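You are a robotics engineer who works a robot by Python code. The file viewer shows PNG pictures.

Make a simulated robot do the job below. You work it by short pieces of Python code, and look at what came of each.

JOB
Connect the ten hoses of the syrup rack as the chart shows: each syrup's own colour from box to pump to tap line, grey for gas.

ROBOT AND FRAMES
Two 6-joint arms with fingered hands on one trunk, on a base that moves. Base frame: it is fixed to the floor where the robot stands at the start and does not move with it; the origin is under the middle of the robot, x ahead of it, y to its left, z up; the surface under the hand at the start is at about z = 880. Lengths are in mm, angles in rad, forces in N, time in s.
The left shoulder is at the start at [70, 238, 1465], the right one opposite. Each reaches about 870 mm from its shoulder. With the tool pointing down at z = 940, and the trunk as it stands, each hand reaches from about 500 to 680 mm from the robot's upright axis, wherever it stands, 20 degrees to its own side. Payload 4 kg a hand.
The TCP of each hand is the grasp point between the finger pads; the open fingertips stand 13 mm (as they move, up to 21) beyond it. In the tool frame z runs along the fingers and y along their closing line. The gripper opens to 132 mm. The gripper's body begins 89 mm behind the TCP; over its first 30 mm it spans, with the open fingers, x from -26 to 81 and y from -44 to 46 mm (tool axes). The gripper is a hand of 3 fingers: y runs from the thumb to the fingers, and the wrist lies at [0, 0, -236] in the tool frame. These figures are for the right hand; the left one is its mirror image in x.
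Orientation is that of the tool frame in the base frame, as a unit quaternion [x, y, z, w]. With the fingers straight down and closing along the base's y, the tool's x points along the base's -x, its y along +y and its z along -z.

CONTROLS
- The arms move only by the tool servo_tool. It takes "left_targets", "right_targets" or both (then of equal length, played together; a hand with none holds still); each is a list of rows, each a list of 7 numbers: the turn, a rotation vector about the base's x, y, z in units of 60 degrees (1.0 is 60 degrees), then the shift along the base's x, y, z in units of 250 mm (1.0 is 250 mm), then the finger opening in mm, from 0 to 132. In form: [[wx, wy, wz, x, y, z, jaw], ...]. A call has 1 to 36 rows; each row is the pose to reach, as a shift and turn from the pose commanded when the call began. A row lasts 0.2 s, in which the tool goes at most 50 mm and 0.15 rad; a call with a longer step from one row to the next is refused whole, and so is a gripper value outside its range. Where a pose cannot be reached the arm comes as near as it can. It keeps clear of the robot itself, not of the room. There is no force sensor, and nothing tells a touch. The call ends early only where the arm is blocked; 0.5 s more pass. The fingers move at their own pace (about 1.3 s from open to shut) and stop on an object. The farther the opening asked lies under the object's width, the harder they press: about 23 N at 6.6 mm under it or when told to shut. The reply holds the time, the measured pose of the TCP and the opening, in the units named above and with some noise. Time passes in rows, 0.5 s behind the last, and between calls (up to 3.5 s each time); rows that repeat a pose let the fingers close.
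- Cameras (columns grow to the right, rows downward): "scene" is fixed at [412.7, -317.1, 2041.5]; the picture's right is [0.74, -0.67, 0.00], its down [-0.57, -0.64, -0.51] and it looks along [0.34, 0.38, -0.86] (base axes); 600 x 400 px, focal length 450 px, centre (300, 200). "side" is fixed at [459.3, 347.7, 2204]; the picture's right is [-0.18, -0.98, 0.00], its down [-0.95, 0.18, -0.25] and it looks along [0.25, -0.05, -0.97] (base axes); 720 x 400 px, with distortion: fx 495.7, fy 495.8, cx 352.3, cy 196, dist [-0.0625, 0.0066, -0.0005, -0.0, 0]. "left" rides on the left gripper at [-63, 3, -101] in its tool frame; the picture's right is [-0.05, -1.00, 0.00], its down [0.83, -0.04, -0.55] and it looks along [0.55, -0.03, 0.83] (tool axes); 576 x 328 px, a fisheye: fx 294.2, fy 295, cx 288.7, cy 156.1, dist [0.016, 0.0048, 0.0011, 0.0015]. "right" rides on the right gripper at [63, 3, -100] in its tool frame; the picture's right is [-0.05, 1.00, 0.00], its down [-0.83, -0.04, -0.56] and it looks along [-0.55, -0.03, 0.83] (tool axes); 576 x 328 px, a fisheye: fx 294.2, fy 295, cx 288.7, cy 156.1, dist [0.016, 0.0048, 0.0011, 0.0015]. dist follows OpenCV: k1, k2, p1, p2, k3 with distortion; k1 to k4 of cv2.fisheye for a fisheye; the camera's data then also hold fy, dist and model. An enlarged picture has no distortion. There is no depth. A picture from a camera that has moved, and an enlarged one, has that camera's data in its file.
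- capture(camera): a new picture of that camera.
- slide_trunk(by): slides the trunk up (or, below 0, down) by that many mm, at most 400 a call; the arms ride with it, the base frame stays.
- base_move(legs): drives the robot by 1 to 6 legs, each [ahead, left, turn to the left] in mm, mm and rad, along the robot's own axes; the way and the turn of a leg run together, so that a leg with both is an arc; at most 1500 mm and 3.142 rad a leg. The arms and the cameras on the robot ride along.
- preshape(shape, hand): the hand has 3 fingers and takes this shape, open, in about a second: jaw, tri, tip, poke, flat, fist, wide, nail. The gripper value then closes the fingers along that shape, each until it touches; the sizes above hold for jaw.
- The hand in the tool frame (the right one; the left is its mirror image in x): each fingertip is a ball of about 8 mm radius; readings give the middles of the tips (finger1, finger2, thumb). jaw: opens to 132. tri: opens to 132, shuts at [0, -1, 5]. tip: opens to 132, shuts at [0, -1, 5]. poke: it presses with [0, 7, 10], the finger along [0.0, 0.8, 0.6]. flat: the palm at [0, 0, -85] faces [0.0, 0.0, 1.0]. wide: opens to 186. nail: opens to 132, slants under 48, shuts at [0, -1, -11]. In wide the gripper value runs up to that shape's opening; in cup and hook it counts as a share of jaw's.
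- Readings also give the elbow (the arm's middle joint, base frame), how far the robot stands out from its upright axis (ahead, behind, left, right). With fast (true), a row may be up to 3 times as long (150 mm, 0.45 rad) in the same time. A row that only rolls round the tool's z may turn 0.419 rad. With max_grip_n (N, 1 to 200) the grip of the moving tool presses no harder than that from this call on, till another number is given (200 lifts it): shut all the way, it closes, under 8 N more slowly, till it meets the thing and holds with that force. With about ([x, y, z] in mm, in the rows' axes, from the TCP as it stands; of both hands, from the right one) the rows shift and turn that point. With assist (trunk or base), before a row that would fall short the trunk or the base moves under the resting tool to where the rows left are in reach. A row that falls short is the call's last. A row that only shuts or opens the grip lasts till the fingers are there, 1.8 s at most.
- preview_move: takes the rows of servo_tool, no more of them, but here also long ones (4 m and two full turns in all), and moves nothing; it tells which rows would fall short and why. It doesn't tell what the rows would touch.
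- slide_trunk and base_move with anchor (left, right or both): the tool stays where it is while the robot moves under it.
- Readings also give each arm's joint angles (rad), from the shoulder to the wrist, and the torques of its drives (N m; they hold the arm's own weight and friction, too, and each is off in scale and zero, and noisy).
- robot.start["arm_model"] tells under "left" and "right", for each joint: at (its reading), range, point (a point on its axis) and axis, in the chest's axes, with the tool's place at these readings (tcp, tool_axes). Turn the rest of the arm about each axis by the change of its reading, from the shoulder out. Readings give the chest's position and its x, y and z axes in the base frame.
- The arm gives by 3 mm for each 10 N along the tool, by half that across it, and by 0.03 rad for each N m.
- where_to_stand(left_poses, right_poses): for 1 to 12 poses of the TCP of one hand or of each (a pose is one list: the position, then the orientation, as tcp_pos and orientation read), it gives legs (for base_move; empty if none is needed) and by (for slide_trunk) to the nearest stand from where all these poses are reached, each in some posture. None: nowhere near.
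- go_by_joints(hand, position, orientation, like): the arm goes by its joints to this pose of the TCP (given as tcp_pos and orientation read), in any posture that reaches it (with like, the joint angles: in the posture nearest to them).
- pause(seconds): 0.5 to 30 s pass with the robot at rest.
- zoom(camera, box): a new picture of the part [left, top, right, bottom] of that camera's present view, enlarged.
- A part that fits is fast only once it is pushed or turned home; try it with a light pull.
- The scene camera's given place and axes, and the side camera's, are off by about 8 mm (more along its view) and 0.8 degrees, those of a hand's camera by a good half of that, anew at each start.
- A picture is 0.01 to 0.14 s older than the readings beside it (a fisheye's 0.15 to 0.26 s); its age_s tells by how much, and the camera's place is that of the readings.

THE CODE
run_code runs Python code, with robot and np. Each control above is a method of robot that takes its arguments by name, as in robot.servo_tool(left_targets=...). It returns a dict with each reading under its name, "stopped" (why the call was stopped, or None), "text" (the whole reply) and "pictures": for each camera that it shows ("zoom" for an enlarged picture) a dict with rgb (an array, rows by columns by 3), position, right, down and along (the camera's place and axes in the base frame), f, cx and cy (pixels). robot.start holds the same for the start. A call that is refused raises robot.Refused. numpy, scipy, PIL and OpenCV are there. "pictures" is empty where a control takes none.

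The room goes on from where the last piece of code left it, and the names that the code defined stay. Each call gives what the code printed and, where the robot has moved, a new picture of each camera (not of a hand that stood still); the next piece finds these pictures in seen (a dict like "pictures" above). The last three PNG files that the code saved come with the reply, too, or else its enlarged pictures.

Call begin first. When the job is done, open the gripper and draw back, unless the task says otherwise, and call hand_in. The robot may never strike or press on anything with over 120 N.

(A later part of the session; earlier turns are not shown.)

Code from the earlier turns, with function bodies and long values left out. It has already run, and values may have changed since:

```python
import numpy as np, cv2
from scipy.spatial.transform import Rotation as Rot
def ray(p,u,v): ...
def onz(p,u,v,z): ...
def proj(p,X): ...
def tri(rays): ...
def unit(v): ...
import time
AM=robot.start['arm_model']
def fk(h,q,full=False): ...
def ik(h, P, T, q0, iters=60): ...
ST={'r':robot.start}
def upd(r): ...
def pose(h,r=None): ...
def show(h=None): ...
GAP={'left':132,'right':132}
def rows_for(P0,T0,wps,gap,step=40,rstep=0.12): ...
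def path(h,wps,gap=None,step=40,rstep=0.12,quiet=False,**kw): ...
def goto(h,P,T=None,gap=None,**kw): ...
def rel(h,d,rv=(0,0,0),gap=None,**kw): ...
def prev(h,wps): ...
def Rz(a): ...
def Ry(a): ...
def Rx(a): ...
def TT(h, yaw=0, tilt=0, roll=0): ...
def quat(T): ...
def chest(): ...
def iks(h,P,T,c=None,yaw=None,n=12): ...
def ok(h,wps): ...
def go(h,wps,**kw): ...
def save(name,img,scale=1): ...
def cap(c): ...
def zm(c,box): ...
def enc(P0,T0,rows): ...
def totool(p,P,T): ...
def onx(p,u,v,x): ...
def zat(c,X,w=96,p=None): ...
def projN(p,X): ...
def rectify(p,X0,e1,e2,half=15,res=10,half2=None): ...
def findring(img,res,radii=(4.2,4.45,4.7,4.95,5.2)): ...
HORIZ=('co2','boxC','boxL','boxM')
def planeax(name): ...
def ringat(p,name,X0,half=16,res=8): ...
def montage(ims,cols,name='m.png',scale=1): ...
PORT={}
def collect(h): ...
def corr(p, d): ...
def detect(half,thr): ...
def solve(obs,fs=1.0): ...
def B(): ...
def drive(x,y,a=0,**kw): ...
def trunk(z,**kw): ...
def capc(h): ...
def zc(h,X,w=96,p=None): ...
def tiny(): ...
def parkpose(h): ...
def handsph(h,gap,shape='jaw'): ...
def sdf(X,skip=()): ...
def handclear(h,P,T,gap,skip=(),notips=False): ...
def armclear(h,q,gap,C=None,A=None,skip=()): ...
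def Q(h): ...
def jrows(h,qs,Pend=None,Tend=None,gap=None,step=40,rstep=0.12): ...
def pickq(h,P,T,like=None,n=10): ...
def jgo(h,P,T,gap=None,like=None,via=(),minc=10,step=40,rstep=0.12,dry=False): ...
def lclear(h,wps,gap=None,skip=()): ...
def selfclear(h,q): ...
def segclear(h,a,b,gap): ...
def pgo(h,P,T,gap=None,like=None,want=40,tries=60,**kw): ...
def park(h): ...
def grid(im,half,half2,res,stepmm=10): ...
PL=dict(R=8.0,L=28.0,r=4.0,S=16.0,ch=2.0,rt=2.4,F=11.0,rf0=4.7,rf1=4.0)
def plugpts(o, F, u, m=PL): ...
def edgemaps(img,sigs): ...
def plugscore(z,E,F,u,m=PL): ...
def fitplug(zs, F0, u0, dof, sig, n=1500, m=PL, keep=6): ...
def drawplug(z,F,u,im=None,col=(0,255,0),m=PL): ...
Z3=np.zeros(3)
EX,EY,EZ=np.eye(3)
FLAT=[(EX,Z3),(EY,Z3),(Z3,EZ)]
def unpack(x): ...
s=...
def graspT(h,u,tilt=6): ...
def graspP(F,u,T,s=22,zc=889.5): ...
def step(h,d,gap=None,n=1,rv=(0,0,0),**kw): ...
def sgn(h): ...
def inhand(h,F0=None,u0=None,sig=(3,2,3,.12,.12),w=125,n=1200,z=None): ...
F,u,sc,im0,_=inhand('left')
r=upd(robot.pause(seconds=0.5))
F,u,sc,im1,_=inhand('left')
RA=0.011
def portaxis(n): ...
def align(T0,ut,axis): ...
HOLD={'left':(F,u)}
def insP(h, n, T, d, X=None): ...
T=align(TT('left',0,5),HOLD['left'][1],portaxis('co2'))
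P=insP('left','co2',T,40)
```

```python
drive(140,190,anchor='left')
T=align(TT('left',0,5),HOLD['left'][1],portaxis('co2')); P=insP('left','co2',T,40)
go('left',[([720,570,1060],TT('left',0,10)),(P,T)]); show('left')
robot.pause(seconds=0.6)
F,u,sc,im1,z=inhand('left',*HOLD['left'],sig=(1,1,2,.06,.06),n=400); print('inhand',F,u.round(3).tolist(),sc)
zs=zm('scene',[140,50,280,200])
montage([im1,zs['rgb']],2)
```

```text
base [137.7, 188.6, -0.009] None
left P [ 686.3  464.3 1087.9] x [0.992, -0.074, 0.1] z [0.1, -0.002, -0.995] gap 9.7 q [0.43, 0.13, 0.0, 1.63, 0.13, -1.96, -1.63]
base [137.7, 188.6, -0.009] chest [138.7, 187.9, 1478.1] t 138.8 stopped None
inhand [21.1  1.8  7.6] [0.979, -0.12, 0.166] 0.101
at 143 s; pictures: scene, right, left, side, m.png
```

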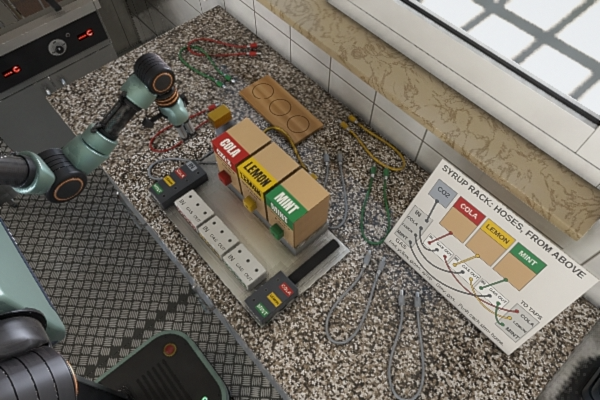

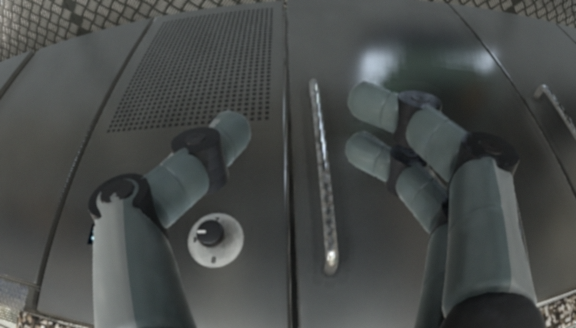

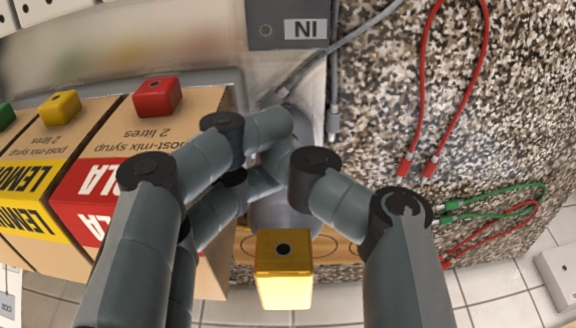

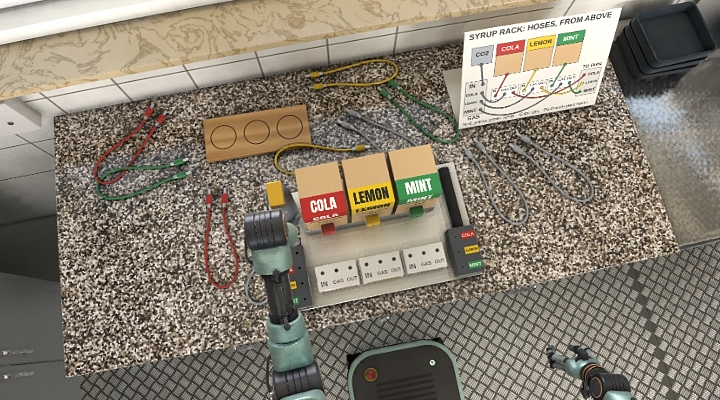

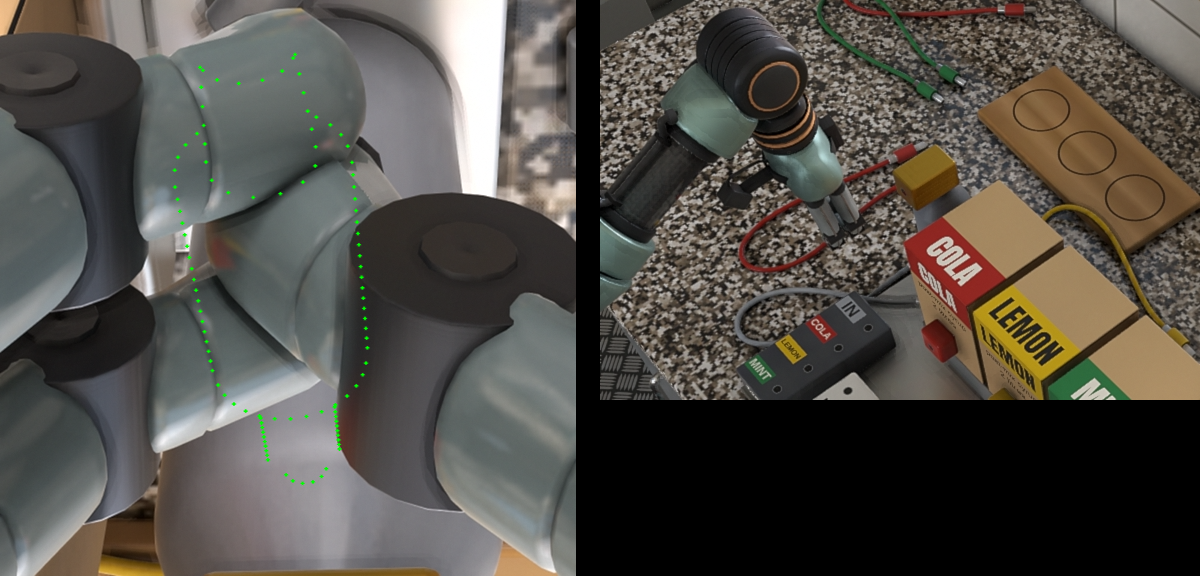

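```python
go('left',[([660,560,1050],TT('left',0,10))],gap=60)
r=upd(robot.preshape(shape='nail',hand='left')); GAP['left']=132
r=step('left',[0,0,0],gap=26); print(r['left_finger_gap'],r['left_fingertips'])
p=capc('left'); P,T=pose('left')
z1=zc('left',P+T@[0,0,-10],200,p)
z2=zm('side',[190,160,330,320])
montage([z1['rgb'],z2['rgb']],2)
```

```text
26.5 [[-11.8, 20.1, -11.2], [11.5, 19.2, -9.9], [0.3, -22.9, -12.0]]
at 147 s; pictures: scene, left, side, m.png
```

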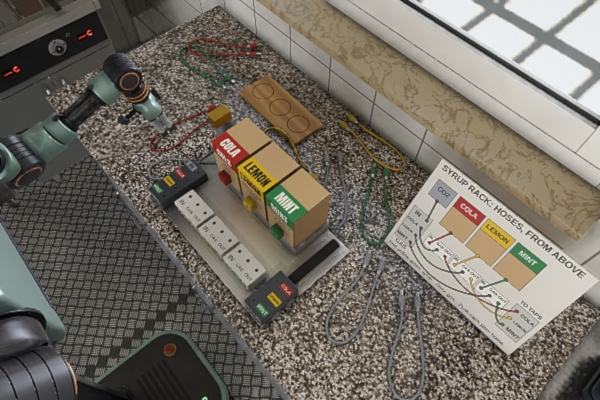

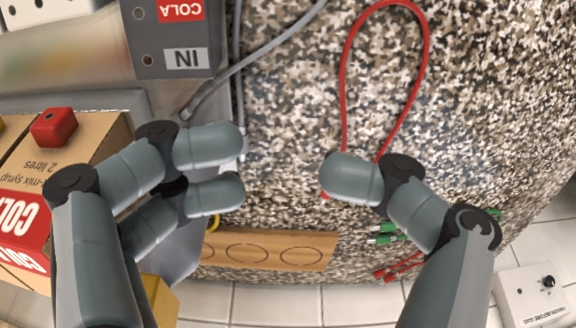

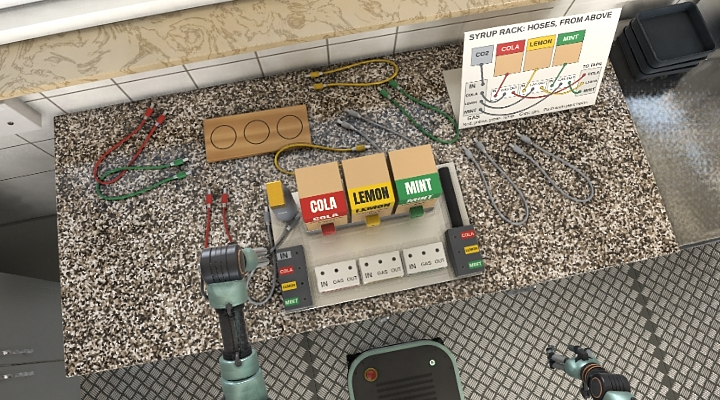

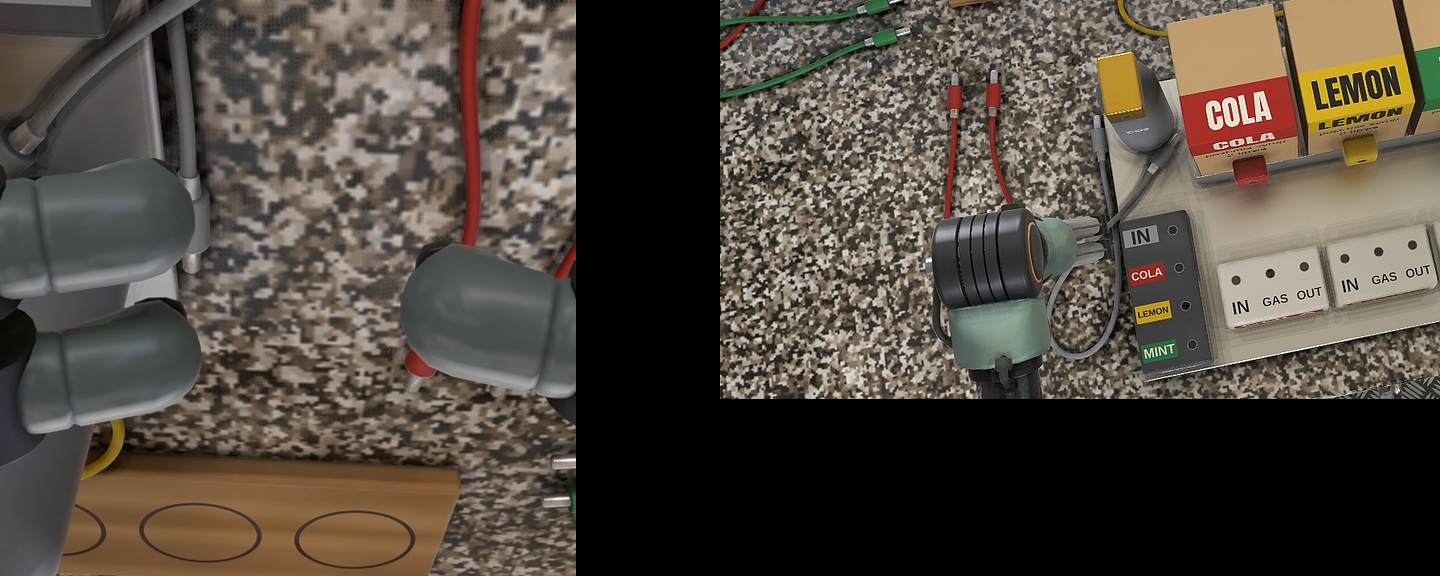

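```python
r=upd(robot.preshape(shape='jaw',hand='left')); step('left',[0,0,0],gap=30)
drive(190,330,anchor='left'); trunk(1300,anchor='left')
F,u=np.array([885.9,621.6,888]),unit([.986,-.165,0])
T=graspT('left',u,0); P=graspP(F,u,T,13.3,888)
go('left',[([760,620,980],TT('left',0,5)),(P+[0,0,25],T)]); show('left')
z=zc('left',F-8*u,125)
F,u,s=fitplug(z,F,u,FLAT,[3,3,.1],n=300,keep=3); print(F,u.round(3).tolist(),s)
save('a.png',drawplug(z,F,u))
```

```text
base [190.6, 325.0, 0.001] None
PREVIEW: left hand would fall short: row 6 (row 6: the arm is stretched; short by 32.0 mm and 0.052 rad; the last pose is in reach with the trunk moved by -150.0 mm; with assist the robot looks for a place from which the rows are in reach)
Traceback (most recent call last):
  File "code34", line 6, in <module>
    go('left',[([760,620,980],TT('left',0,5)),(P+[0,0,25],T)]); show('left')
    ~~^^^^^^^^^^^^^^^^^^^^^^^^^^^^^^^^^^^^^^^^^^^^^^^^^^^^^^^^
RuntimeError: preview fails
at 156 s; pictures: scene, right, left, side
```

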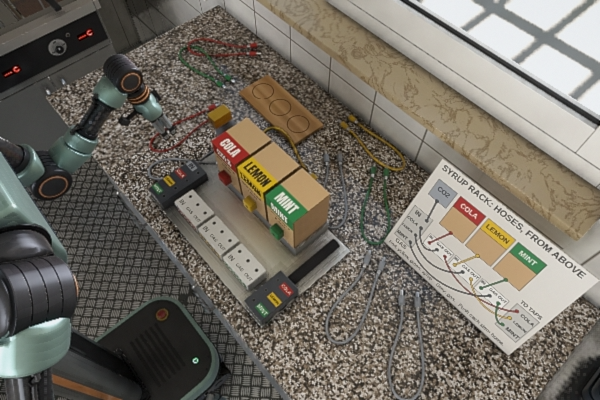

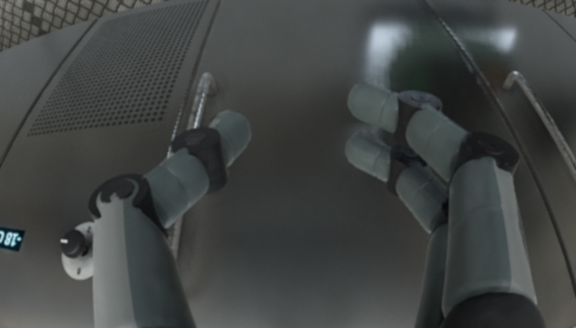

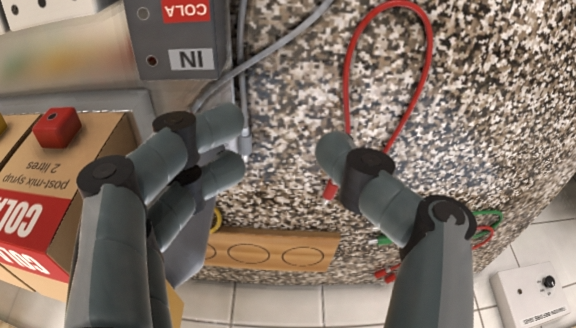

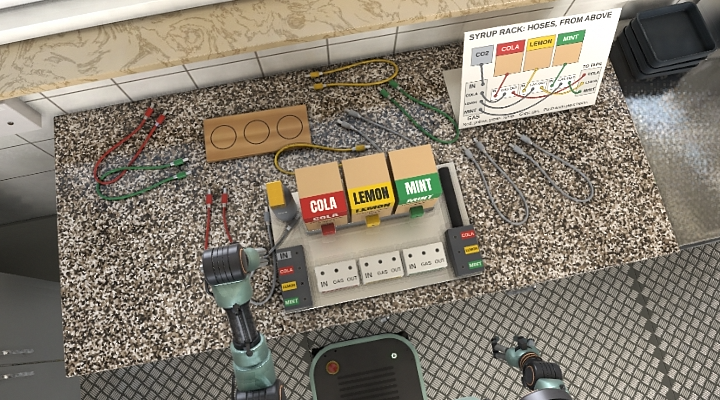

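```python
show(); pr=capc('right')
print([onz(pr,*uv,0) for uv in ((0,43),(100,9),(576,25),(520,2))])
Sc=capc('side')
for uv in [(360,336),(312,352),(408,332),(428,390),(310,390)]: print(uv,[onz(Sc,*uv,z) for z in (200,300)])
lib13=r'''
QN={'left':np.array([.5,.3,0,1.3,.2,-1.4,-1.5]),'right':np.array([.5,.3,0,1.3,.2,-1.4,-1.5])}
def margin(h,q):
    lo,hi=np.array(AM[h]['range']).T; lo=lo.copy(); hi=hi.copy(); lo[1]=-0.12; lo[3]=0.25; hi[1]=1.45
    m=np.minimum(q-lo,hi-q); m[2]=9
    return min(m.min(),abs(q[5])-0.1)
def basemaxx(a):
    c,s=abs(np.cos(np.radians(a))),abs(np.sin(np.radians(a)))
    return XFRONT-(150*(c+s)+85)
XFRONT=445
def evalstand(h,poses,st,q0=None,gap=30,col=True):
    C=np.array([st[0],st[1],st[3]],float); A=Rz(st[2]); q=QN[h] if q0 is None else q0; m=9; qs=[]
    for P,T in poses:
        q,e,er=ik(h,A.T@(np.array(P)-C),A.T@T,q,30)
        if e>1 or er>0.01: return -1-e/100-er,None
        m=min(m,margin(h,q)); qs.append(q)
        if col:
            _,_,pts,_=fk(h,q,True); pts=[C+A@p for p in pts]
            X=np.array([pts[3],(pts[3]+pts[5])/2,pts[3]*.25+pts[5]*.75,(pts[1]+pts[3])/2]); D,_=sdf(X); m=min(m,((D.min(0)-[62,48,45,58]).min()-5)/150)
    return m,qs
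def findstand(h,poses,yaws=(0,),q0=None,good=0.3,zs=(1480,1400,1320,1240,1160),n=3):
    b=ST['r']['robot x, y, heading']; cur=np.array([b[0],b[1],np.degrees(b[2]),ST['r']['chest position'][2]])
    s=1 if h=='left' else -1; W=np.mean([np.array(P)-236*T[:,2] for P,T in poses],0); out=[]
    m,qs=evalstand(h,poses,cur,q0); out.append((min(m,good),m,cur,qs))
    for a in yaws:
        sh=Rz(a)@np.array([66,s*238,0])
        for bx in (basemaxx(a),basemaxx(a)-100,basemaxx(a)-200,basemaxx(a)-320):
            for dy in (-60,40,140,260):
                for z in zs:
                    st=np.array([bx,W[1]-sh[1]-s*dy,a,z])
                    if np.linalg.norm(W-sh-[st[0],st[1],z])>640: continue
                    m,qs=evalstand(h,poses,st,q0)
                    out.append((min(m,good)-0.02-np.abs((st-cur)*[1,1,4,.5]).sum()/8000,m,st,qs))
    out.sort(key=lambda t:-t[0])
    for o in out[:n]: print('stand',o[2].round(),'margin',round(o[1],2),None if o[3] is None else [np.round(q,2).tolist() for q in (o[3][0],o[3][-1])])
    return out[0][2]
'''
open('lib13.py','w').write(lib13); exec(lib13)
t0=time.time(); st=findstand('left',[(P+[0,0,25],T),(P,T)],yaws=(0,-30)); print(time.time()-t0)
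```

```text
left P [ 661.7  555.6 1050.4] x [0.985, 0.002, 0.173] z [0.173, -0.002, -0.985] gap 29.6 q [0.17, -0.02, 0.0, 2.01, -0.02, -2.0, -1.57]
right P [341.9 -94.4 719.3] x [-0.939, -0.001, -0.344] z [0.344, 0.004, -0.939] gap 40.0 q [-0.74, 0.46, 0.0, 1.38, 0.72, -0.32, -1.85]
base [190.5, 324.7, 0.001] chest [192.4, 323.1, 1437.7] t 155.7 stopped None
[array([  542.6, -1201. ,     0. ]), array([ 544.7, -673. ,    0. ]), array([ 568.3, 1010.5,    0. ]), array([540.2, 669.4,   0. ])]
(360, 336) [array([430.2, 313.1, 200. ]), array([431.9, 315.1, 300. ])]
(312, 352) [array([405.5, 508.3, 200. ]), array([408.4, 500.7, 300. ])]
(408, 332) [array([409.4, 124.6, 200. ]), array([412.1, 136. , 300. ])]
(428, 390) [array([181.9,  94.9, 200. ]), array([195.9, 107.8, 300. ])]
(310, 390) [array([267.9, 539.9, 200. ]), array([277.7, 530.6, 300. ])]
stand [ 155.  311.  -30. 1400.] margin 0.38 [[0.51, 0.76, 0.0, 0.76, 0.65, -1.45, -1.74], [0.56, 0.73, 0.0, 0.63, 0.61, -1.37, -1.79]]
stand [ 155.  311.  -30. 1320.] margin 0.36 [[0.46, 0.87, 0.0, 1.01, 0.76, -1.65, -1.63], [0.47, 0.84, 0.0, 0.95, 0.73, -1.59, -1.66]]
stand [ 155.  411.  -30. 1400.] margin 0.47 [[0.53, 0.61, 0.0, 0.91, 0.51, -1.54, -1.57], [0.56, 0.58, 0.0, 0.81, 0.49, -1.46, -1.6]]
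0.33652353286743164
at 156 s; pictures: none, as the robot has not moved
```

```python
XFRONT=458
def tostand(st,anchor=None):
    b=ST['r']['robot x, y, heading']; kw={'anchor':anchor} if anchor else {}
    a0=np.degrees(b[2])
    # turn only where the corners clear the cabinet
    mx=min(basemaxx(a) for a in np.linspace(a0,st[2],7))
    if abs(st[2]-a0)>1.5:
        if b[0]>mx+5 or st[0]>mx+5:
            drive(min(mx,st[0]),st[1],st[2],**kw)
            if st[0]>mx+5: drive(st[0],st[1],st[2],**kw)
        else: drive(st[0],st[1],st[2],**kw)
    elif np.hypot(b[0]-st[0],b[1]-st[1])>12: drive(st[0],st[1],a0,**kw)
    trunk(st[3],**kw)
go('left',[([700,620,1000],TT('left',0,15))])
tostand([165,411,-30,1400],'left'); show('left')
F,u=np.array([885.9,621.6,888]),unit([.986,-.165,0])
T=graspT('left',u,0); P=graspP(F,u,T,13.3,888)
go('left',[([800,620,960],TT('left',0,5)),(P+[0,0,25],T)]); show('left')
z=zc('left',F-8*u,125)
F,u,s=fitplug(z,F,u,FLAT,[3,3,.1],n=300,keep=3); print(F,u.round(3).tolist(),s)
save('a.png',drawplug(z,F,u))
```

```text
base [163.2, 413.6, -0.47] None
left P [ 697.2  621.2 1001.4] x [0.966, 0.002, 0.26] z [0.26, 0.002, -0.966] gap 29.6 q [-0.48, 1.37, 0.0, 2.18, 0.88, -1.18, -0.39]
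base [163.2, 413.6, -0.47] chest [164.2, 412.6, 1397.9] t 164.5 stopped None
left P [874.3 625.1 916.2] x [0.986, -0.169, -0.006] z [-0.006, 0.004, -1.0] gap 29.6 q [0.55, 0.54, 0.0, 0.95, 0.45, -1.57, -1.58]
base [163.2, 413.6, -0.47] chest [168.2, 410.4, 1400.0] t 166.3 stopped None
[885.4 622.9 888. ] [0.982, -0.191, 0.0] 0.376
at 166 s; pictures: scene, right, left, side, a.png
```

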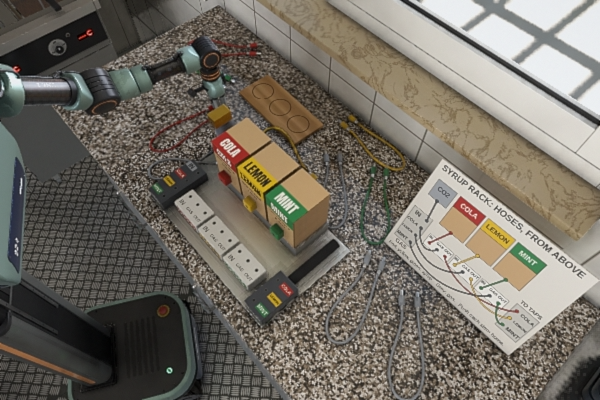

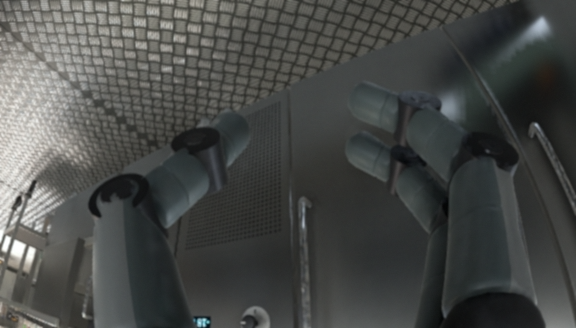

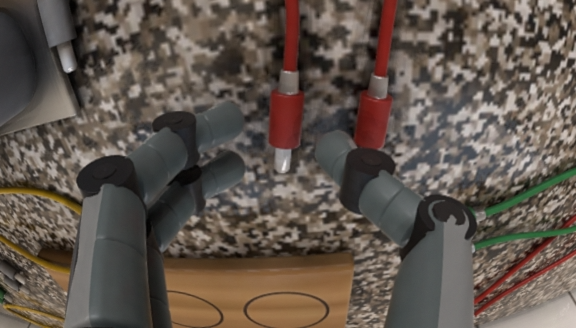

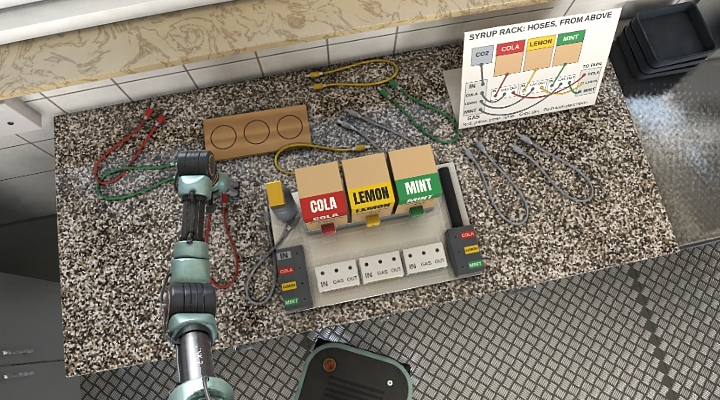

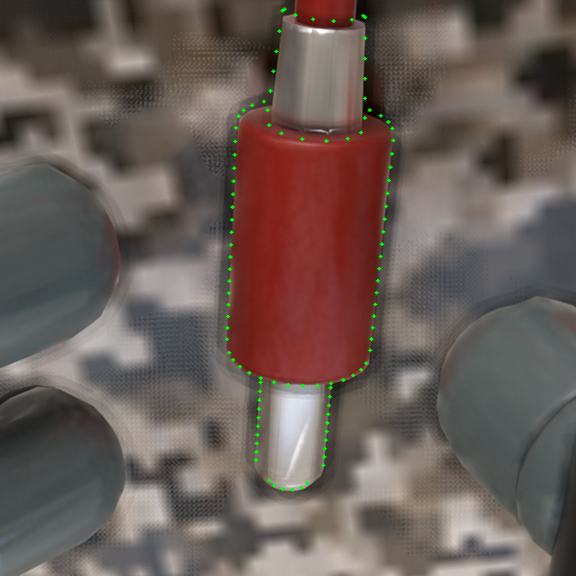

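```python
def tq(r,h): return np.round(r[h+'_joint torques'],1).tolist()
T=graspT('left',u,0); P=graspP(F,u,T,13.3,888)
r=go('left',[(P+[0,0,4],T)],step=10); print(r['left_tcp_pos'],tq(r,'left'))
for i in range(3):
    r=step('left',[0,0,-3]); print(r['left_tcp_pos'],tq(r,'left'),r['left_fingertips'])
r=step('left',[0,0,0],gap=0,max_grip_n=8); print('shut',r['clock'],r['left_tcp_pos'],r['left_finger_gap'],r['left_fingertips'])
r=step('left',[0,0,20],n=3); print('lift',r['clock'],r['left_tcp_pos'],r['left_finger_gap'],r['left_fingertips'])
P,T=pose('left'); zz=[]
for k in range(3):
    zz.append(zc('left',P+T@[7,0,5],125))
    r=upd(robot.pause(seconds=10)); print(r['clock'],r['left_finger_gap'],r['left_fingertips'])
ims=[]
for z in zz:
    F,u,sc,im,_=inhand('left',[13,0,5],unit([1,0,0]),z=z,n=500); print(F,u.round(3).tolist(),sc); ims.append(im)
montage(ims,3,scale=.7)
```

```text
[872.6, 626.0, 896.9] [12.9, 8.4, 0.2, 5.5, 0.2, 0.1, -0.0]
[874.0, 625.3, 894.3] [12.0, 7.5, 0.1, 4.6, -0.1, 0.2, -0.0] [[-11.6, 22.0, 4.4], [12.7, 22.7, 5.2], [-0.8, -23.7, 4.1]]
[873.9, 625.1, 894.0] [11.0, 6.1, 0.0, 3.4, 0.2, -0.1, -0.0] [[-11.6, 22.0, 4.4], [12.7, 22.7, 5.2], [-0.8, -23.7, 4.1]]
[873.9, 624.9, 893.8] [9.3, 4.9, 0.6, 2.5, 0.0, 0.1, -0.1] [[-11.6, 22.0, 4.4], [12.7, 22.7, 5.2], [-0.8, -23.7, 4.1]]
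shut 169.4 [873.6, 626.1, 894.1] 20.2 [[-12.0, 16.9, 5.0], [12.0, 16.6, 5.4], [-0.5, -20.4, 3.7]]
lift 170.8 [871.3, 624.5, 908.5] 12.7 [[-12.3, 13.0, 4.8], [12.1, 11.5, 5.8], [0.6, -16.6, 3.9]]
180.9 12.5 [[-12.3, 13.0, 4.8], [12.1, 11.5, 5.8], [0.6, -16.6, 3.9]]
190.9 12.6 [[-12.3, 12.3, 4.5], [12.2, 10.5, 5.3], [-0.4, -17.2, 4.0]]
200.9 12.5 [[-12.8, 13.2, 4.6], [12.2, 10.5, 5.3], [-0.4, -17.2, 4.0]]
[12.1 -1.3  5.7] [0.996, -0.011, -0.087] 0.315
[11.9 -0.9  6.1] [0.996, -0.01, -0.085] 0.311
[11.8 -1.4  6.2] [0.998, -0.011, -0.065] 0.333
at 201 s; pictures: scene, left, side, m.png
```

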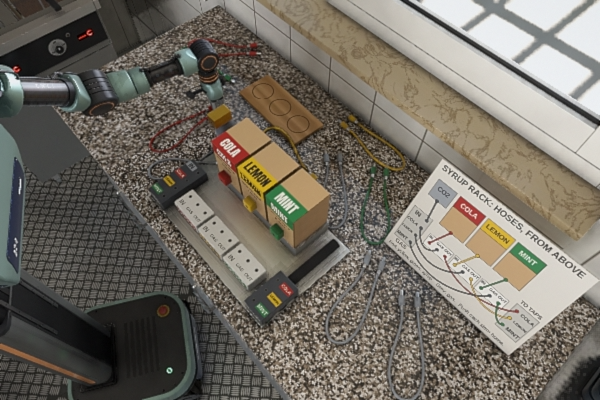

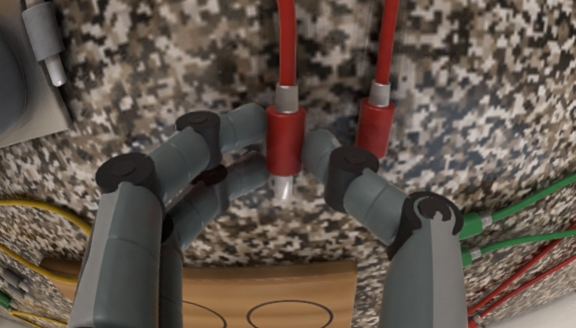

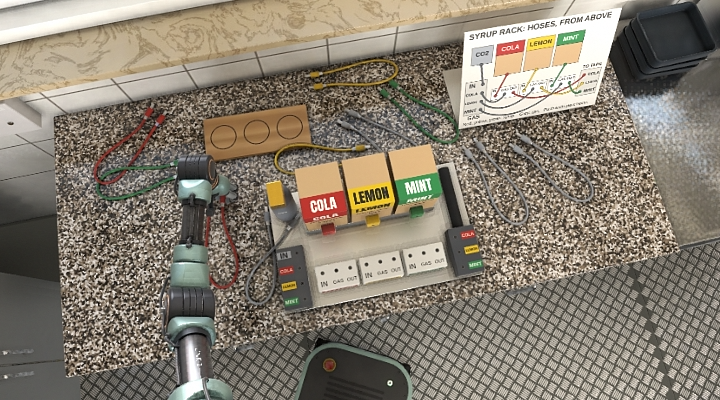

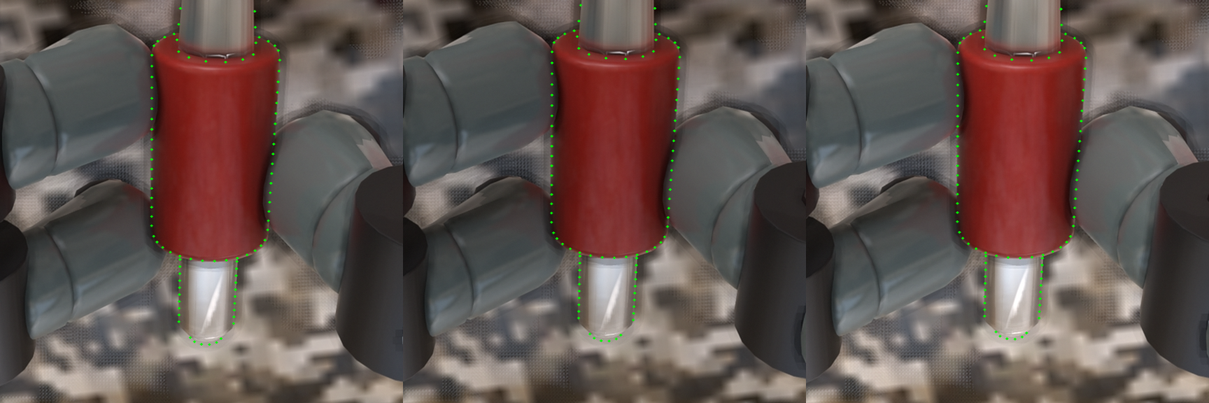

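```python
def hold(h,n,gap=None,**kw): return step(h,[0,0,0],gap=gap,n=n,**kw)
P,T=pose('left'); r=go('left',[([P[0],P[1],894],T)],step=6)
r=hold('left',3,gap=28); r=step('left',[0,0,6])
P,T=pose('left')
F,u,sc,im,_=inhand('left',[12,0,11],unit([1,0,0]),n=500); Fw,uw=P+T@F,T@u; uw[2]=0; uw=unit(uw); print(Fw,uw,sc)
T=graspT('left',uw,0); P=graspP(Fw,uw,T,22,888)
r=go('left',[(P+[0,0,7],T)],step=10); r=go('left',[(P-[0,0,0.5],T)],step=4); print(r['left_tcp_pos'],tq(r,'left'))
r=hold('left',6,gap=0,max_grip_n=8); print('shut',r['clock'],r['left_tcp_pos'],r['left_finger_gap'],r['left_fingertips'])
r=step('left',[0,0,20],n=3); print('lift',r['clock'],r['left_tcp_pos'],r['left_finger_gap'],r['left_fingertips'])
P,T=pose('left'); zz=[]
for k in range(3):
    zz.append(zc('left',P+T@[14,0,5],135))
    if k<2: r=upd(robot.pause(seconds=20)); print(r['clock'],r['left_finger_gap'],r['left_fingertips'])
ims=[]
for z in zz:
    F,u,sc,im,_=inhand('left',[22,0,5],unit([1,0,0]),z=z,n=500); print(F,u.round(3).tolist(),sc); ims.append(im)
montage(ims,3,scale=.7)
```

```text
[884.  621.6 889.4] [ 1.  -0.2  0. ] 0.406
[863.5, 624.2, 894.5] [11.8, 6.2, 0.0, 4.2, 0.2, 0.0, -0.0]
shut 208.1 [865.2, 624.5, 895.4] 11.4 [[-11.9, 13.5, 4.8], [12.0, 13.9, 5.1], [0.1, -13.6, 3.9]]
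lift 209.0 [864.0, 624.8, 911.2] 10.1 [[-11.9, 13.1, 6.2], [12.0, 13.9, 5.1], [0.1, -13.6, 3.9]]
229.0 10.0 [[-11.3, 12.2, 4.8], [12.0, 13.9, 5.1], [0.3, -14.8, 3.8]]
249.0 11.1 [[-11.3, 12.2, 4.8], [12.0, 13.9, 5.1], [0.1, -13.8, 4.4]]
[20.7  1.2  5.6] [0.998, -0.052, -0.03] 0.326
[21.2  0.6  5.6] [0.997, -0.06, -0.054] 0.36
[21.2  1.1  5.4] [0.998, -0.053, -0.045] 0.348
at 249 s; pictures: scene, left, side, m.png
```

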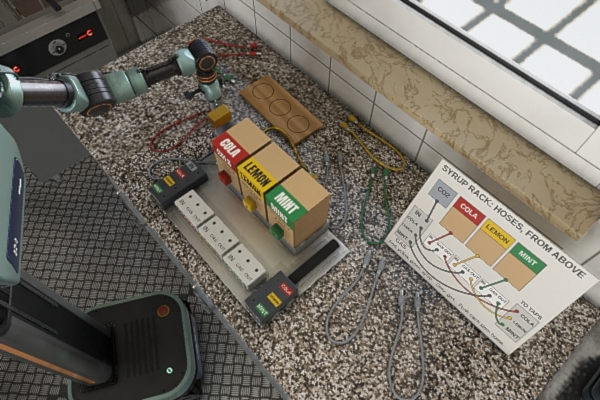

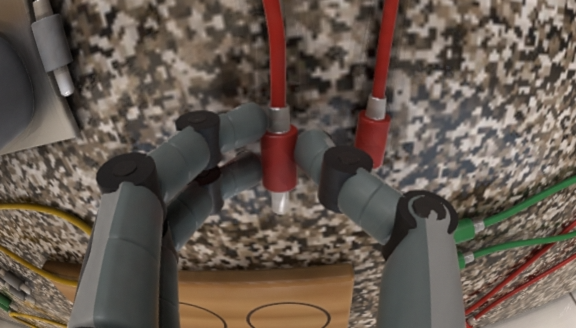

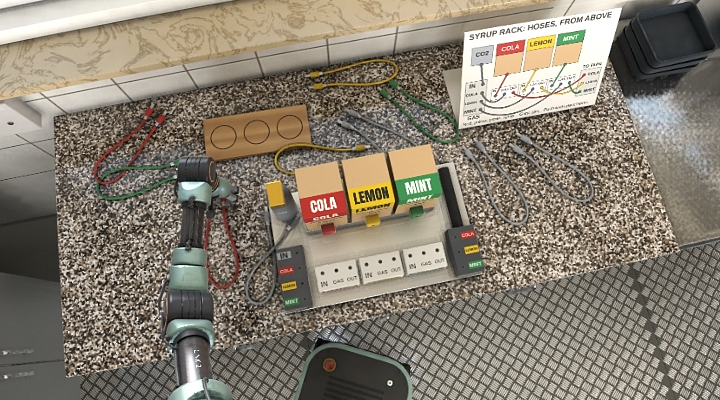

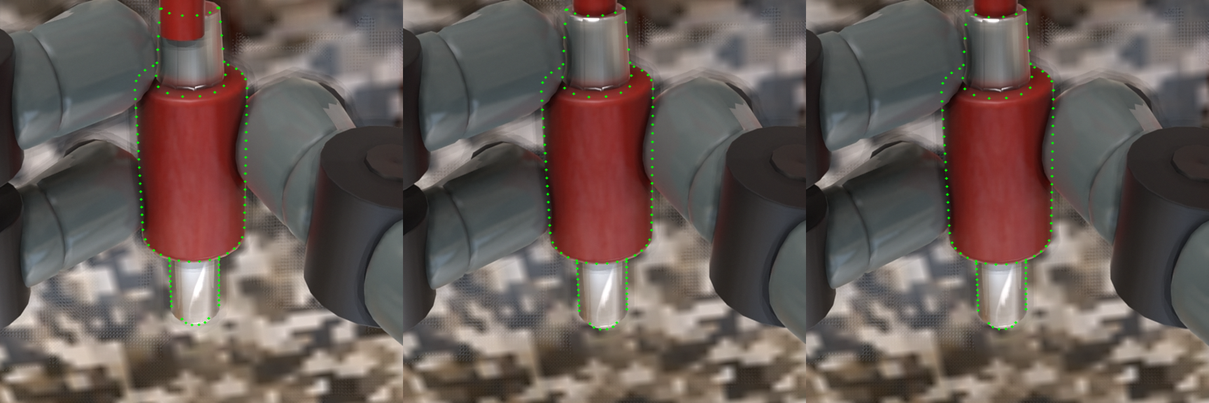

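```python
HOLD['left']=(F,u)
P,T=pose('left')
r=go('left',[([800,625,960],T),([720,600,1030],TT('left',0,3))],step=25); show('left')
z1=zm('scene',[110,60,260,210]); z2=zm('side',[170,160,330,320])
montage([z1['rgb'],z2['rgb']],2)
```

```text
left P [ 719.7  599.4 1029.5] x [0.998, 0.006, 0.056] z [0.056, -0.002, -0.998] gap 11.2 q [-0.01, 0.93, 0.0, 2.0, 0.93, -1.77, -0.76]
base [163.2, 413.6, -0.47] chest [166.6, 412.7, 1399.1] t 251.4 stopped None
at 251 s; pictures: scene, left, side, m.png
```

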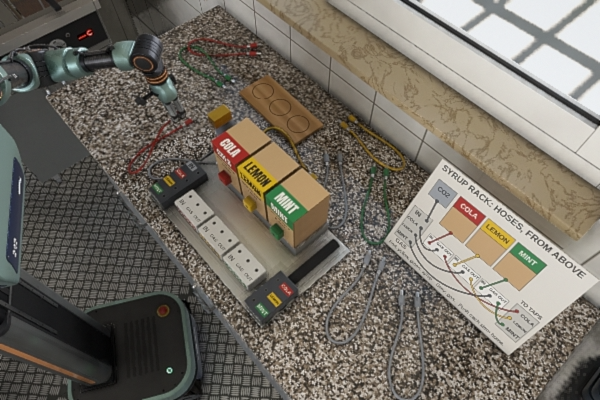

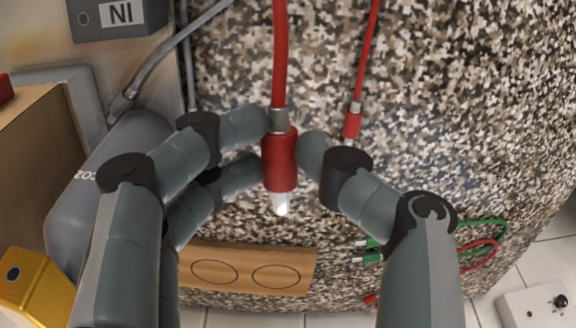

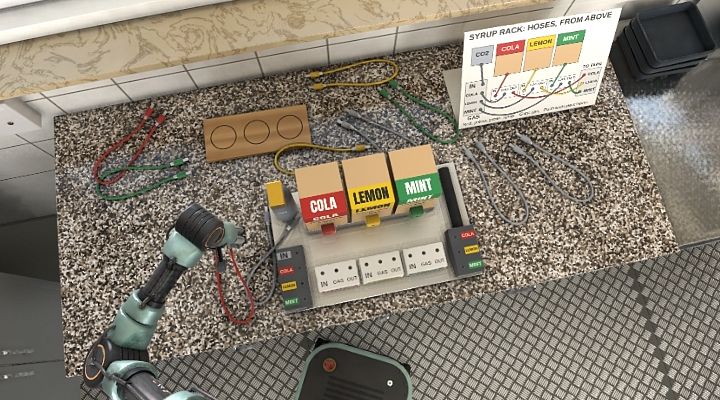

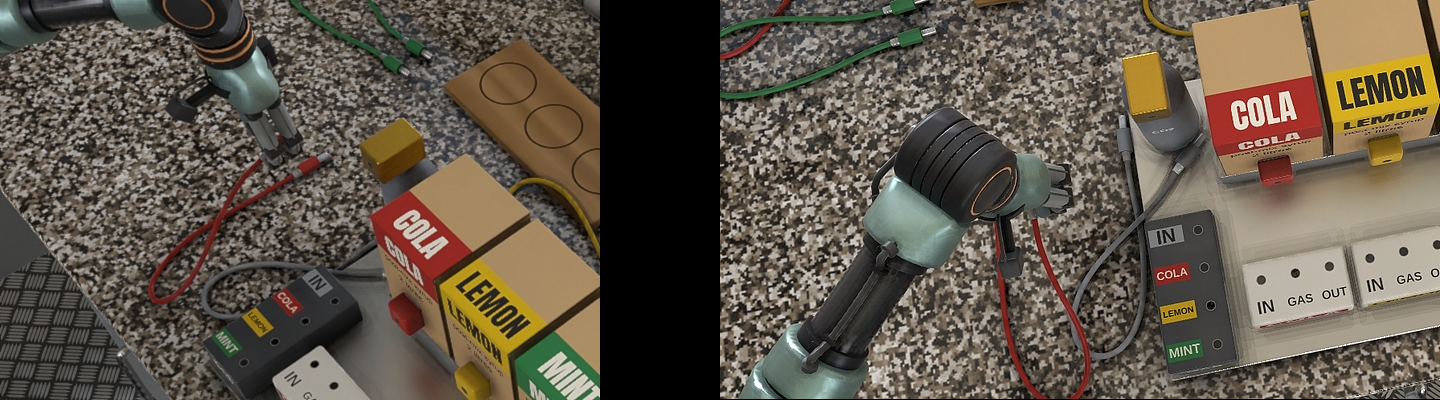

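```python
w=[([700,760,1030],TT('left',0,10))]
for s in np.linspace(0,1,7)[1:]:
    w.append(([700+60*s,780,1030-40*s],TT('left',0,10+80*s,-180*s)))
print(w[-1][1].round(2)); print(lclear('left',w))
r=go('left',w,step=25,rstep=0.1); show('left'); robot.pause(seconds=1.5)
z1=zm('scene',[60,20,240,200]); z2=zm('side',[80,150,290,360])
montage([z1['rgb'],z2['rgb']],2)
```

```text
[[-0.  0.  1.]
 [ 0.  1.  0.]
 [-1.  0. -0.]]
(47.0, 'counter', [45.0, 0.0, -150.0])
PREVIEW: left hand would fall short: row 1, 2, 3, 4, 5, 6, 7, 8, 9, 10, 11, 12, 13, 14, 15, 16, 17, 18, 19, 20, 21 (row 1: the arm can't take that pose from this posture; short by 11.0 mm and 0.0 rad; another posture of the arm reaches the last pose; with assist the robot looks for a place from which the rows are in reach)
Traceback (most recent call last):
  File "code40", line 6, in <module>
    r=go('left',w,step=25,rstep=0.1); show('left'); robot.pause(seconds=1.5)
RuntimeError: preview fails
at 251 s; pictures: scene, side
```

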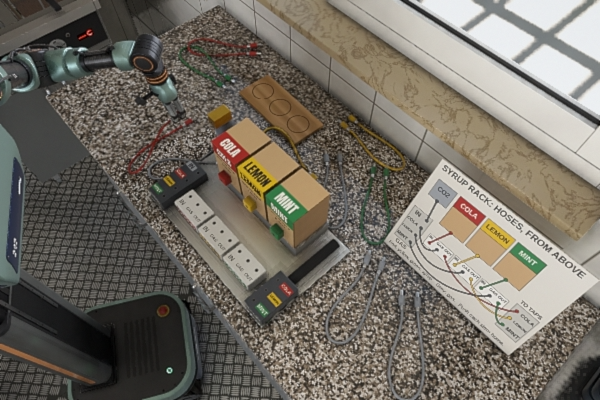

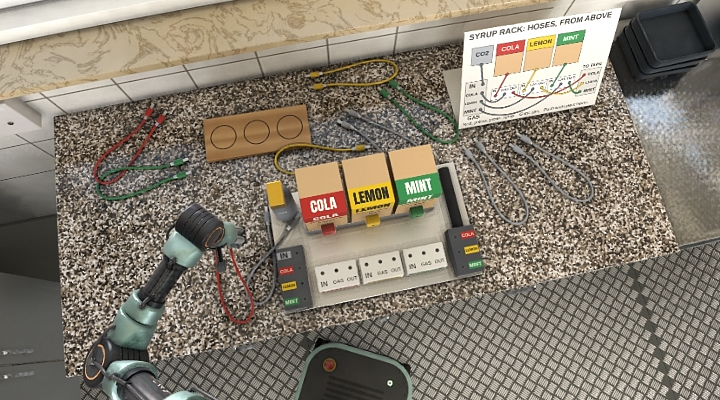

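```python
w=[pose('left'),([700,720,1030],TT('left',0,10))]
for s in np.linspace(0,1,7)[1:]:
    w.append(([700+60*s,740,1030-30*s],TT('left',0,10+80*s,-180*s)))
st=findstand('left',w,yaws=(0,-30),zs=(1480,1400,1320,1240,1160,1080,1000),n=5)
for n in ('gI','gM','cI','lI'):
    for yaw in (0,-40):
        T=TT('left',yaw,85,180); P=PORT[n]+[0,0,22]
        print(n,yaw); findstand('left',[(P+[0,0,40],T),(P,T)],q0=np.array([.2,.4,0,1.5,.5,-.6,1]),zs=(1480,1400,1320,1240,1160,1080,1000),n=1)
```

```text
stand [  23.  222.    0. 1240.] margin 0.16 [[1.39, 0.23, 0.0, 0.42, 0.06, -1.77, -1.78], [0.41, 0.62, 0.0, 1.11, 1.99, -0.26, 0.14]]
stand [  23.  222.    0. 1320.] margin 0.11 [[1.29, 0.23, 0.0, 0.36, 0.08, -1.61, -1.78], [0.48, 0.52, 0.0, 0.8, 2.52, -0.42, -0.52]]
stand [  23.  342.    0. 1240.] margin 0.08 [[1.27, 0.04, 0.0, 0.69, 0.02, -1.9, -1.59], [0.32, 0.42, 0.0, 1.41, 0.76, -0.19, 1.22]]
stand [ 123.  342.    0. 1400.] margin 0.05 [[0.65, 0.05, 0.0, 1.34, 0.05, -1.93, -1.58], [0.03, 0.37, 0.0, 1.27, -0.04, 0.27, 1.99]]
stand [  23.  342.    0. 1320.] margin 0.05 [[1.15, 0.04, 0.0, 0.66, 0.02, -1.76, -1.59], [0.33, 0.35, 0.0, 1.16, 2.28, -0.15, -0.38]]
gI 0
stand [ 223.   71.    0. 1480.] margin 0.36 [[-0.45, 0.38, 0.0, 1.47, 0.3, 0.46, 1.65], [-0.36, 0.32, 0.0, 1.27, 0.16, 0.57, 1.75]]
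gI -40
stand [ 223.  322.    0. 1320.] margin 0.3 [[-0.45, 0.22, 0.0, 2.08, 1.53, -0.61, 0.23], [-0.44, 0.18, 0.0, 1.95, 1.67, -0.63, 0.02]]
gM 0
stand [ 123.   70.    0. 1480.] margin 0.39 [[-0.51, 0.39, 0.0, 1.5, 0.33, 0.49, 1.63], [-0.41, 0.33, 0.0, 1.29, 0.18, 0.59, 1.73]]
gM -40
stand [ 123.  321.    0. 1320.] margin 0.31 [[-0.51, 0.23, 0.0, 2.12, 1.58, -0.59, 0.18], [-0.5, 0.19, 0.0, 1.98, 1.71, -0.62, -0.03]]
cI 0
stand [ 123.   15.    0. 1480.] margin 0.3 [[-0.36, 0.37, 0.0, 1.43, 0.25, 0.4, 1.7], [-0.28, 0.32, 0.0, 1.23, 0.11, 0.53, 1.78]]
cI -40
stand [ 223.  266.    0. 1320.] margin 0.3 [[-0.67, 0.27, 0.0, 2.22, 1.68, -0.54, 0.07], [-0.65, 0.22, 0.0, 2.08, 1.8, -0.59, -0.12]]
lI 0
stand [ 123. -100.    0. 1480.] margin 0.3 [[-0.36, 0.37, 0.0, 1.43, 0.24, 0.4, 1.7], [-0.27, 0.31, 0.0, 1.22, 0.11, 0.53, 1.79]]
lI -40
stand [ 223.  151.    0. 1320.] margin 0.3 [[-0.67, 0.27, 0.0, 2.21, 1.68, -0.54, 0.07], [-0.64, 0.22, 0.0, 2.08, 1.8, -0.59, -0.13]]
at 251 s; pictures: none, as the robot has not moved
```

```python
drive(123,400,0,anchor='left'); trunk(1480,anchor='left'); show('left')
Pt,Tt=[780,740,1000],TT('left',0,90,180)
w=jgo('left',Pt,Tt,like=[0,.3,0,1.2,0,.4,1.7],dry=True); print(np.array([p for p,t in w])[::4])
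r=jgo('left',Pt,Tt,like=[0,.3,0,1.2,0,.4,1.7],rstep=.1); show('left'); robot.pause(seconds=1.5)
z1=zm('scene',[60,20,240,200]); z2=zm('side',[80,150,290,360])
montage([z1['rgb'],z2['rgb']],2)
```

```text
base [123.6, 396.6, -0.323] None
left P [ 719.4  598.1 1027.9] x [0.999, 0.008, 0.05] z [0.05, -0.004, -0.999] gap 10.6 q [0.27, 0.41, 0.0, 1.58, 0.4, -1.79, -1.24]
base [123.6, 396.6, -0.323] chest [126.8, 397.3, 1480.9] t 256.2 stopped None
jgo [-0.17, 0.46, 0.0, 1.09, 0.69, 0.59, 1.46] clear (48.7, 'co2', [-12.0, 45.0, -38.0]) 33
[[ 729.2  595.4 1017.6]
 [ 760.1  589.3  988.2]
 [ 785.   589.1  968.8]
 [ 804.9  596.   957.2]
 [ 818.4  610.7  952.8]
 [ 824.4  633.2  955.3]
 [ 821.4  662.6  964. ]
 [ 805.7  702.1  980.3]
 [ 780.   740.  1000. ]]
left P [781.4 741.  999. ] x [-0.006, 0.003, -1.0] z [1.0, -0.006, -0.006] gap 0.2 q [-0.18, 0.48, 0.0, 1.11, 0.7, 0.58, 1.46]
base [123.6, 396.6, -0.323] chest [125.1, 398.0, 1480.1] t 265.2 stopped None
at 267 s; pictures: scene, right, left, side, m.png
```

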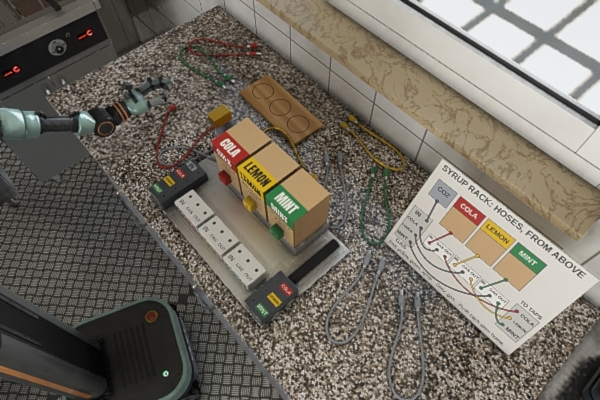

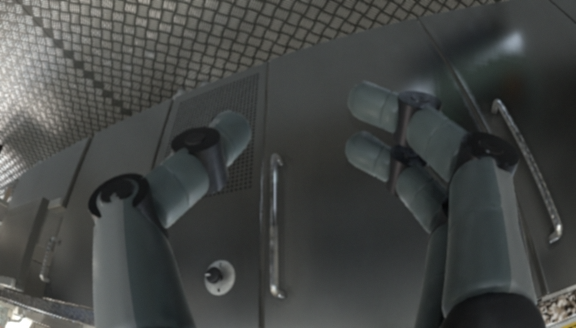

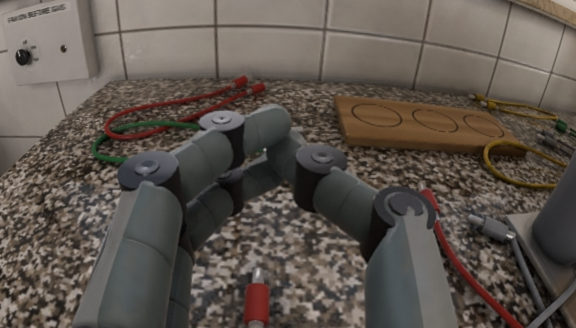

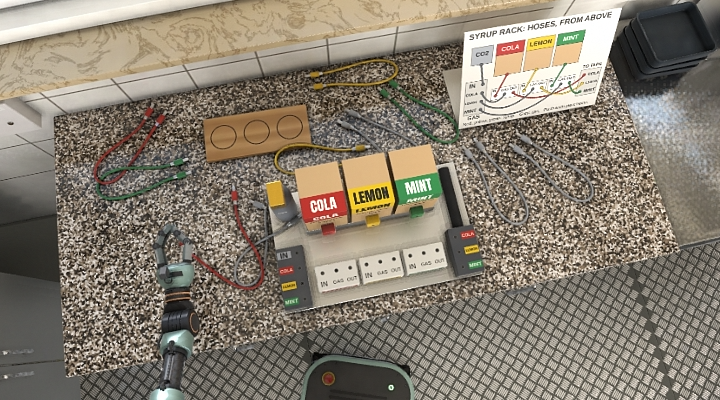

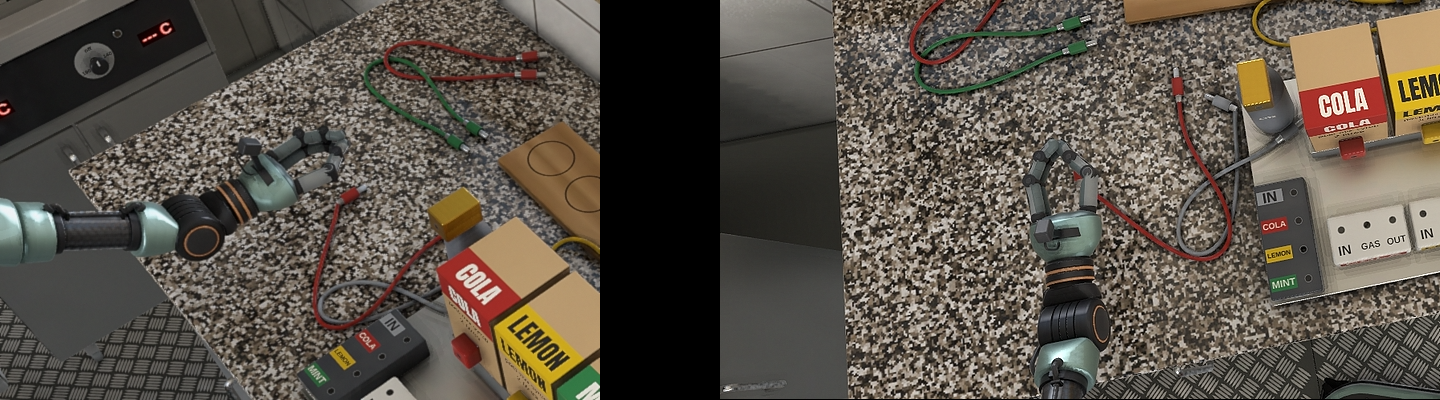

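```python
lib14=r'''
def uxy(a): return np.array([np.cos(np.radians(a)),np.sin(np.radians(a)),0])
def ang(u): return float(np.degrees(np.arctan2(u[1],u[0])))
def look(h,F,u,sig=(8,8,.3),w=150,n=2500,zfix=887):
    F=np.array(F,float); F[2]=zfix; robot.pause(seconds=0.5)
    z=zc(h,F-10*u,w)
    F,u,s=fitplug(z,F,u,FLAT,sig,n=n,keep=5)
    F,u,s=fitplug(z,F,u,FLAT+[(unit(F-z['position']),Z3)],[.7,.7,.03,2.5],n=80,keep=2)
    print('look',F,round(ang(u),1),s)
    return F,u,s,drawplug(z,F,u)
def hover(h,F,u,up=25,s=22):
    T=graspT(h,u,0); return graspP(F,u,T,s,888+up),T
def grab(h,F,u,s=22,N=8,zdown=892.0,gap=29):
    T=graspT(h,u,0); P=graspP(F,u,T,s,888); P[2]=zdown
    go(h,[(P+[0,0,9],T)],step=12,gap=gap); e=P+[0,0,9]-pose(h)[0]; e[2]=0
    P0,_=pose(h); r=step(h,[e[0],e[1],P[2]-P0[2]],n=3); a=r[h+'_tcp_pos']
    r=hold(h,6,gap=0,max_grip_n=N); g0=r[h+'_finger_gap']
    r=step(h,[0,0,20],n=3); print('grab: down',a,'want',P,'gap',g0,r[h+'_finger_gap'],r[h+'_fingertips'])
def check(h,**kw):
    robot.pause(seconds=0.5)
    F,u,sc,im,z=inhand(h,[21*sgn(h),0.5,5.5],unit([sgn(h),-.05,0]),w=135,**kw); HOLD[h]=(F,u); print('inhand',F,u.round(3).tolist(),sc); return im
'''
open('lib14.py','w').write(lib14); exec(lib14)
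p=capc('left'); a=onz(p,257,284,888); b=onz(p,256,322,888); print(a,b)
F,u=a,unit(a-b)
GAP['left']=29
r=pgo('left',*hover('left',F,u,60),gap=29,like=[.5,.3,0,1.3,.2,-1.4,-1.5]); go('left',[hover('left',F,u)]); show('left')
F,u,s,im=look('left',F,u); save('a.png',im)
```

```text
[788.2 755.4 888. ] [759.7 754.4 888. ]
left P [768.9 757.  918.1] x [0.999, 0.036, 0.002] z [0.002, 0.002, -1.0] gap 28.2 q [0.5, 0.56, 0.0, 0.72, 0.5, -1.33, -1.63]
base [123.7, 396.6, -0.323] chest [127.5, 397.4, 1480.6] t 275.1 stopped None
look [789.  753.6 886.4] 0.7 0.377
at 276 s; pictures: scene, left, side, a.png
```

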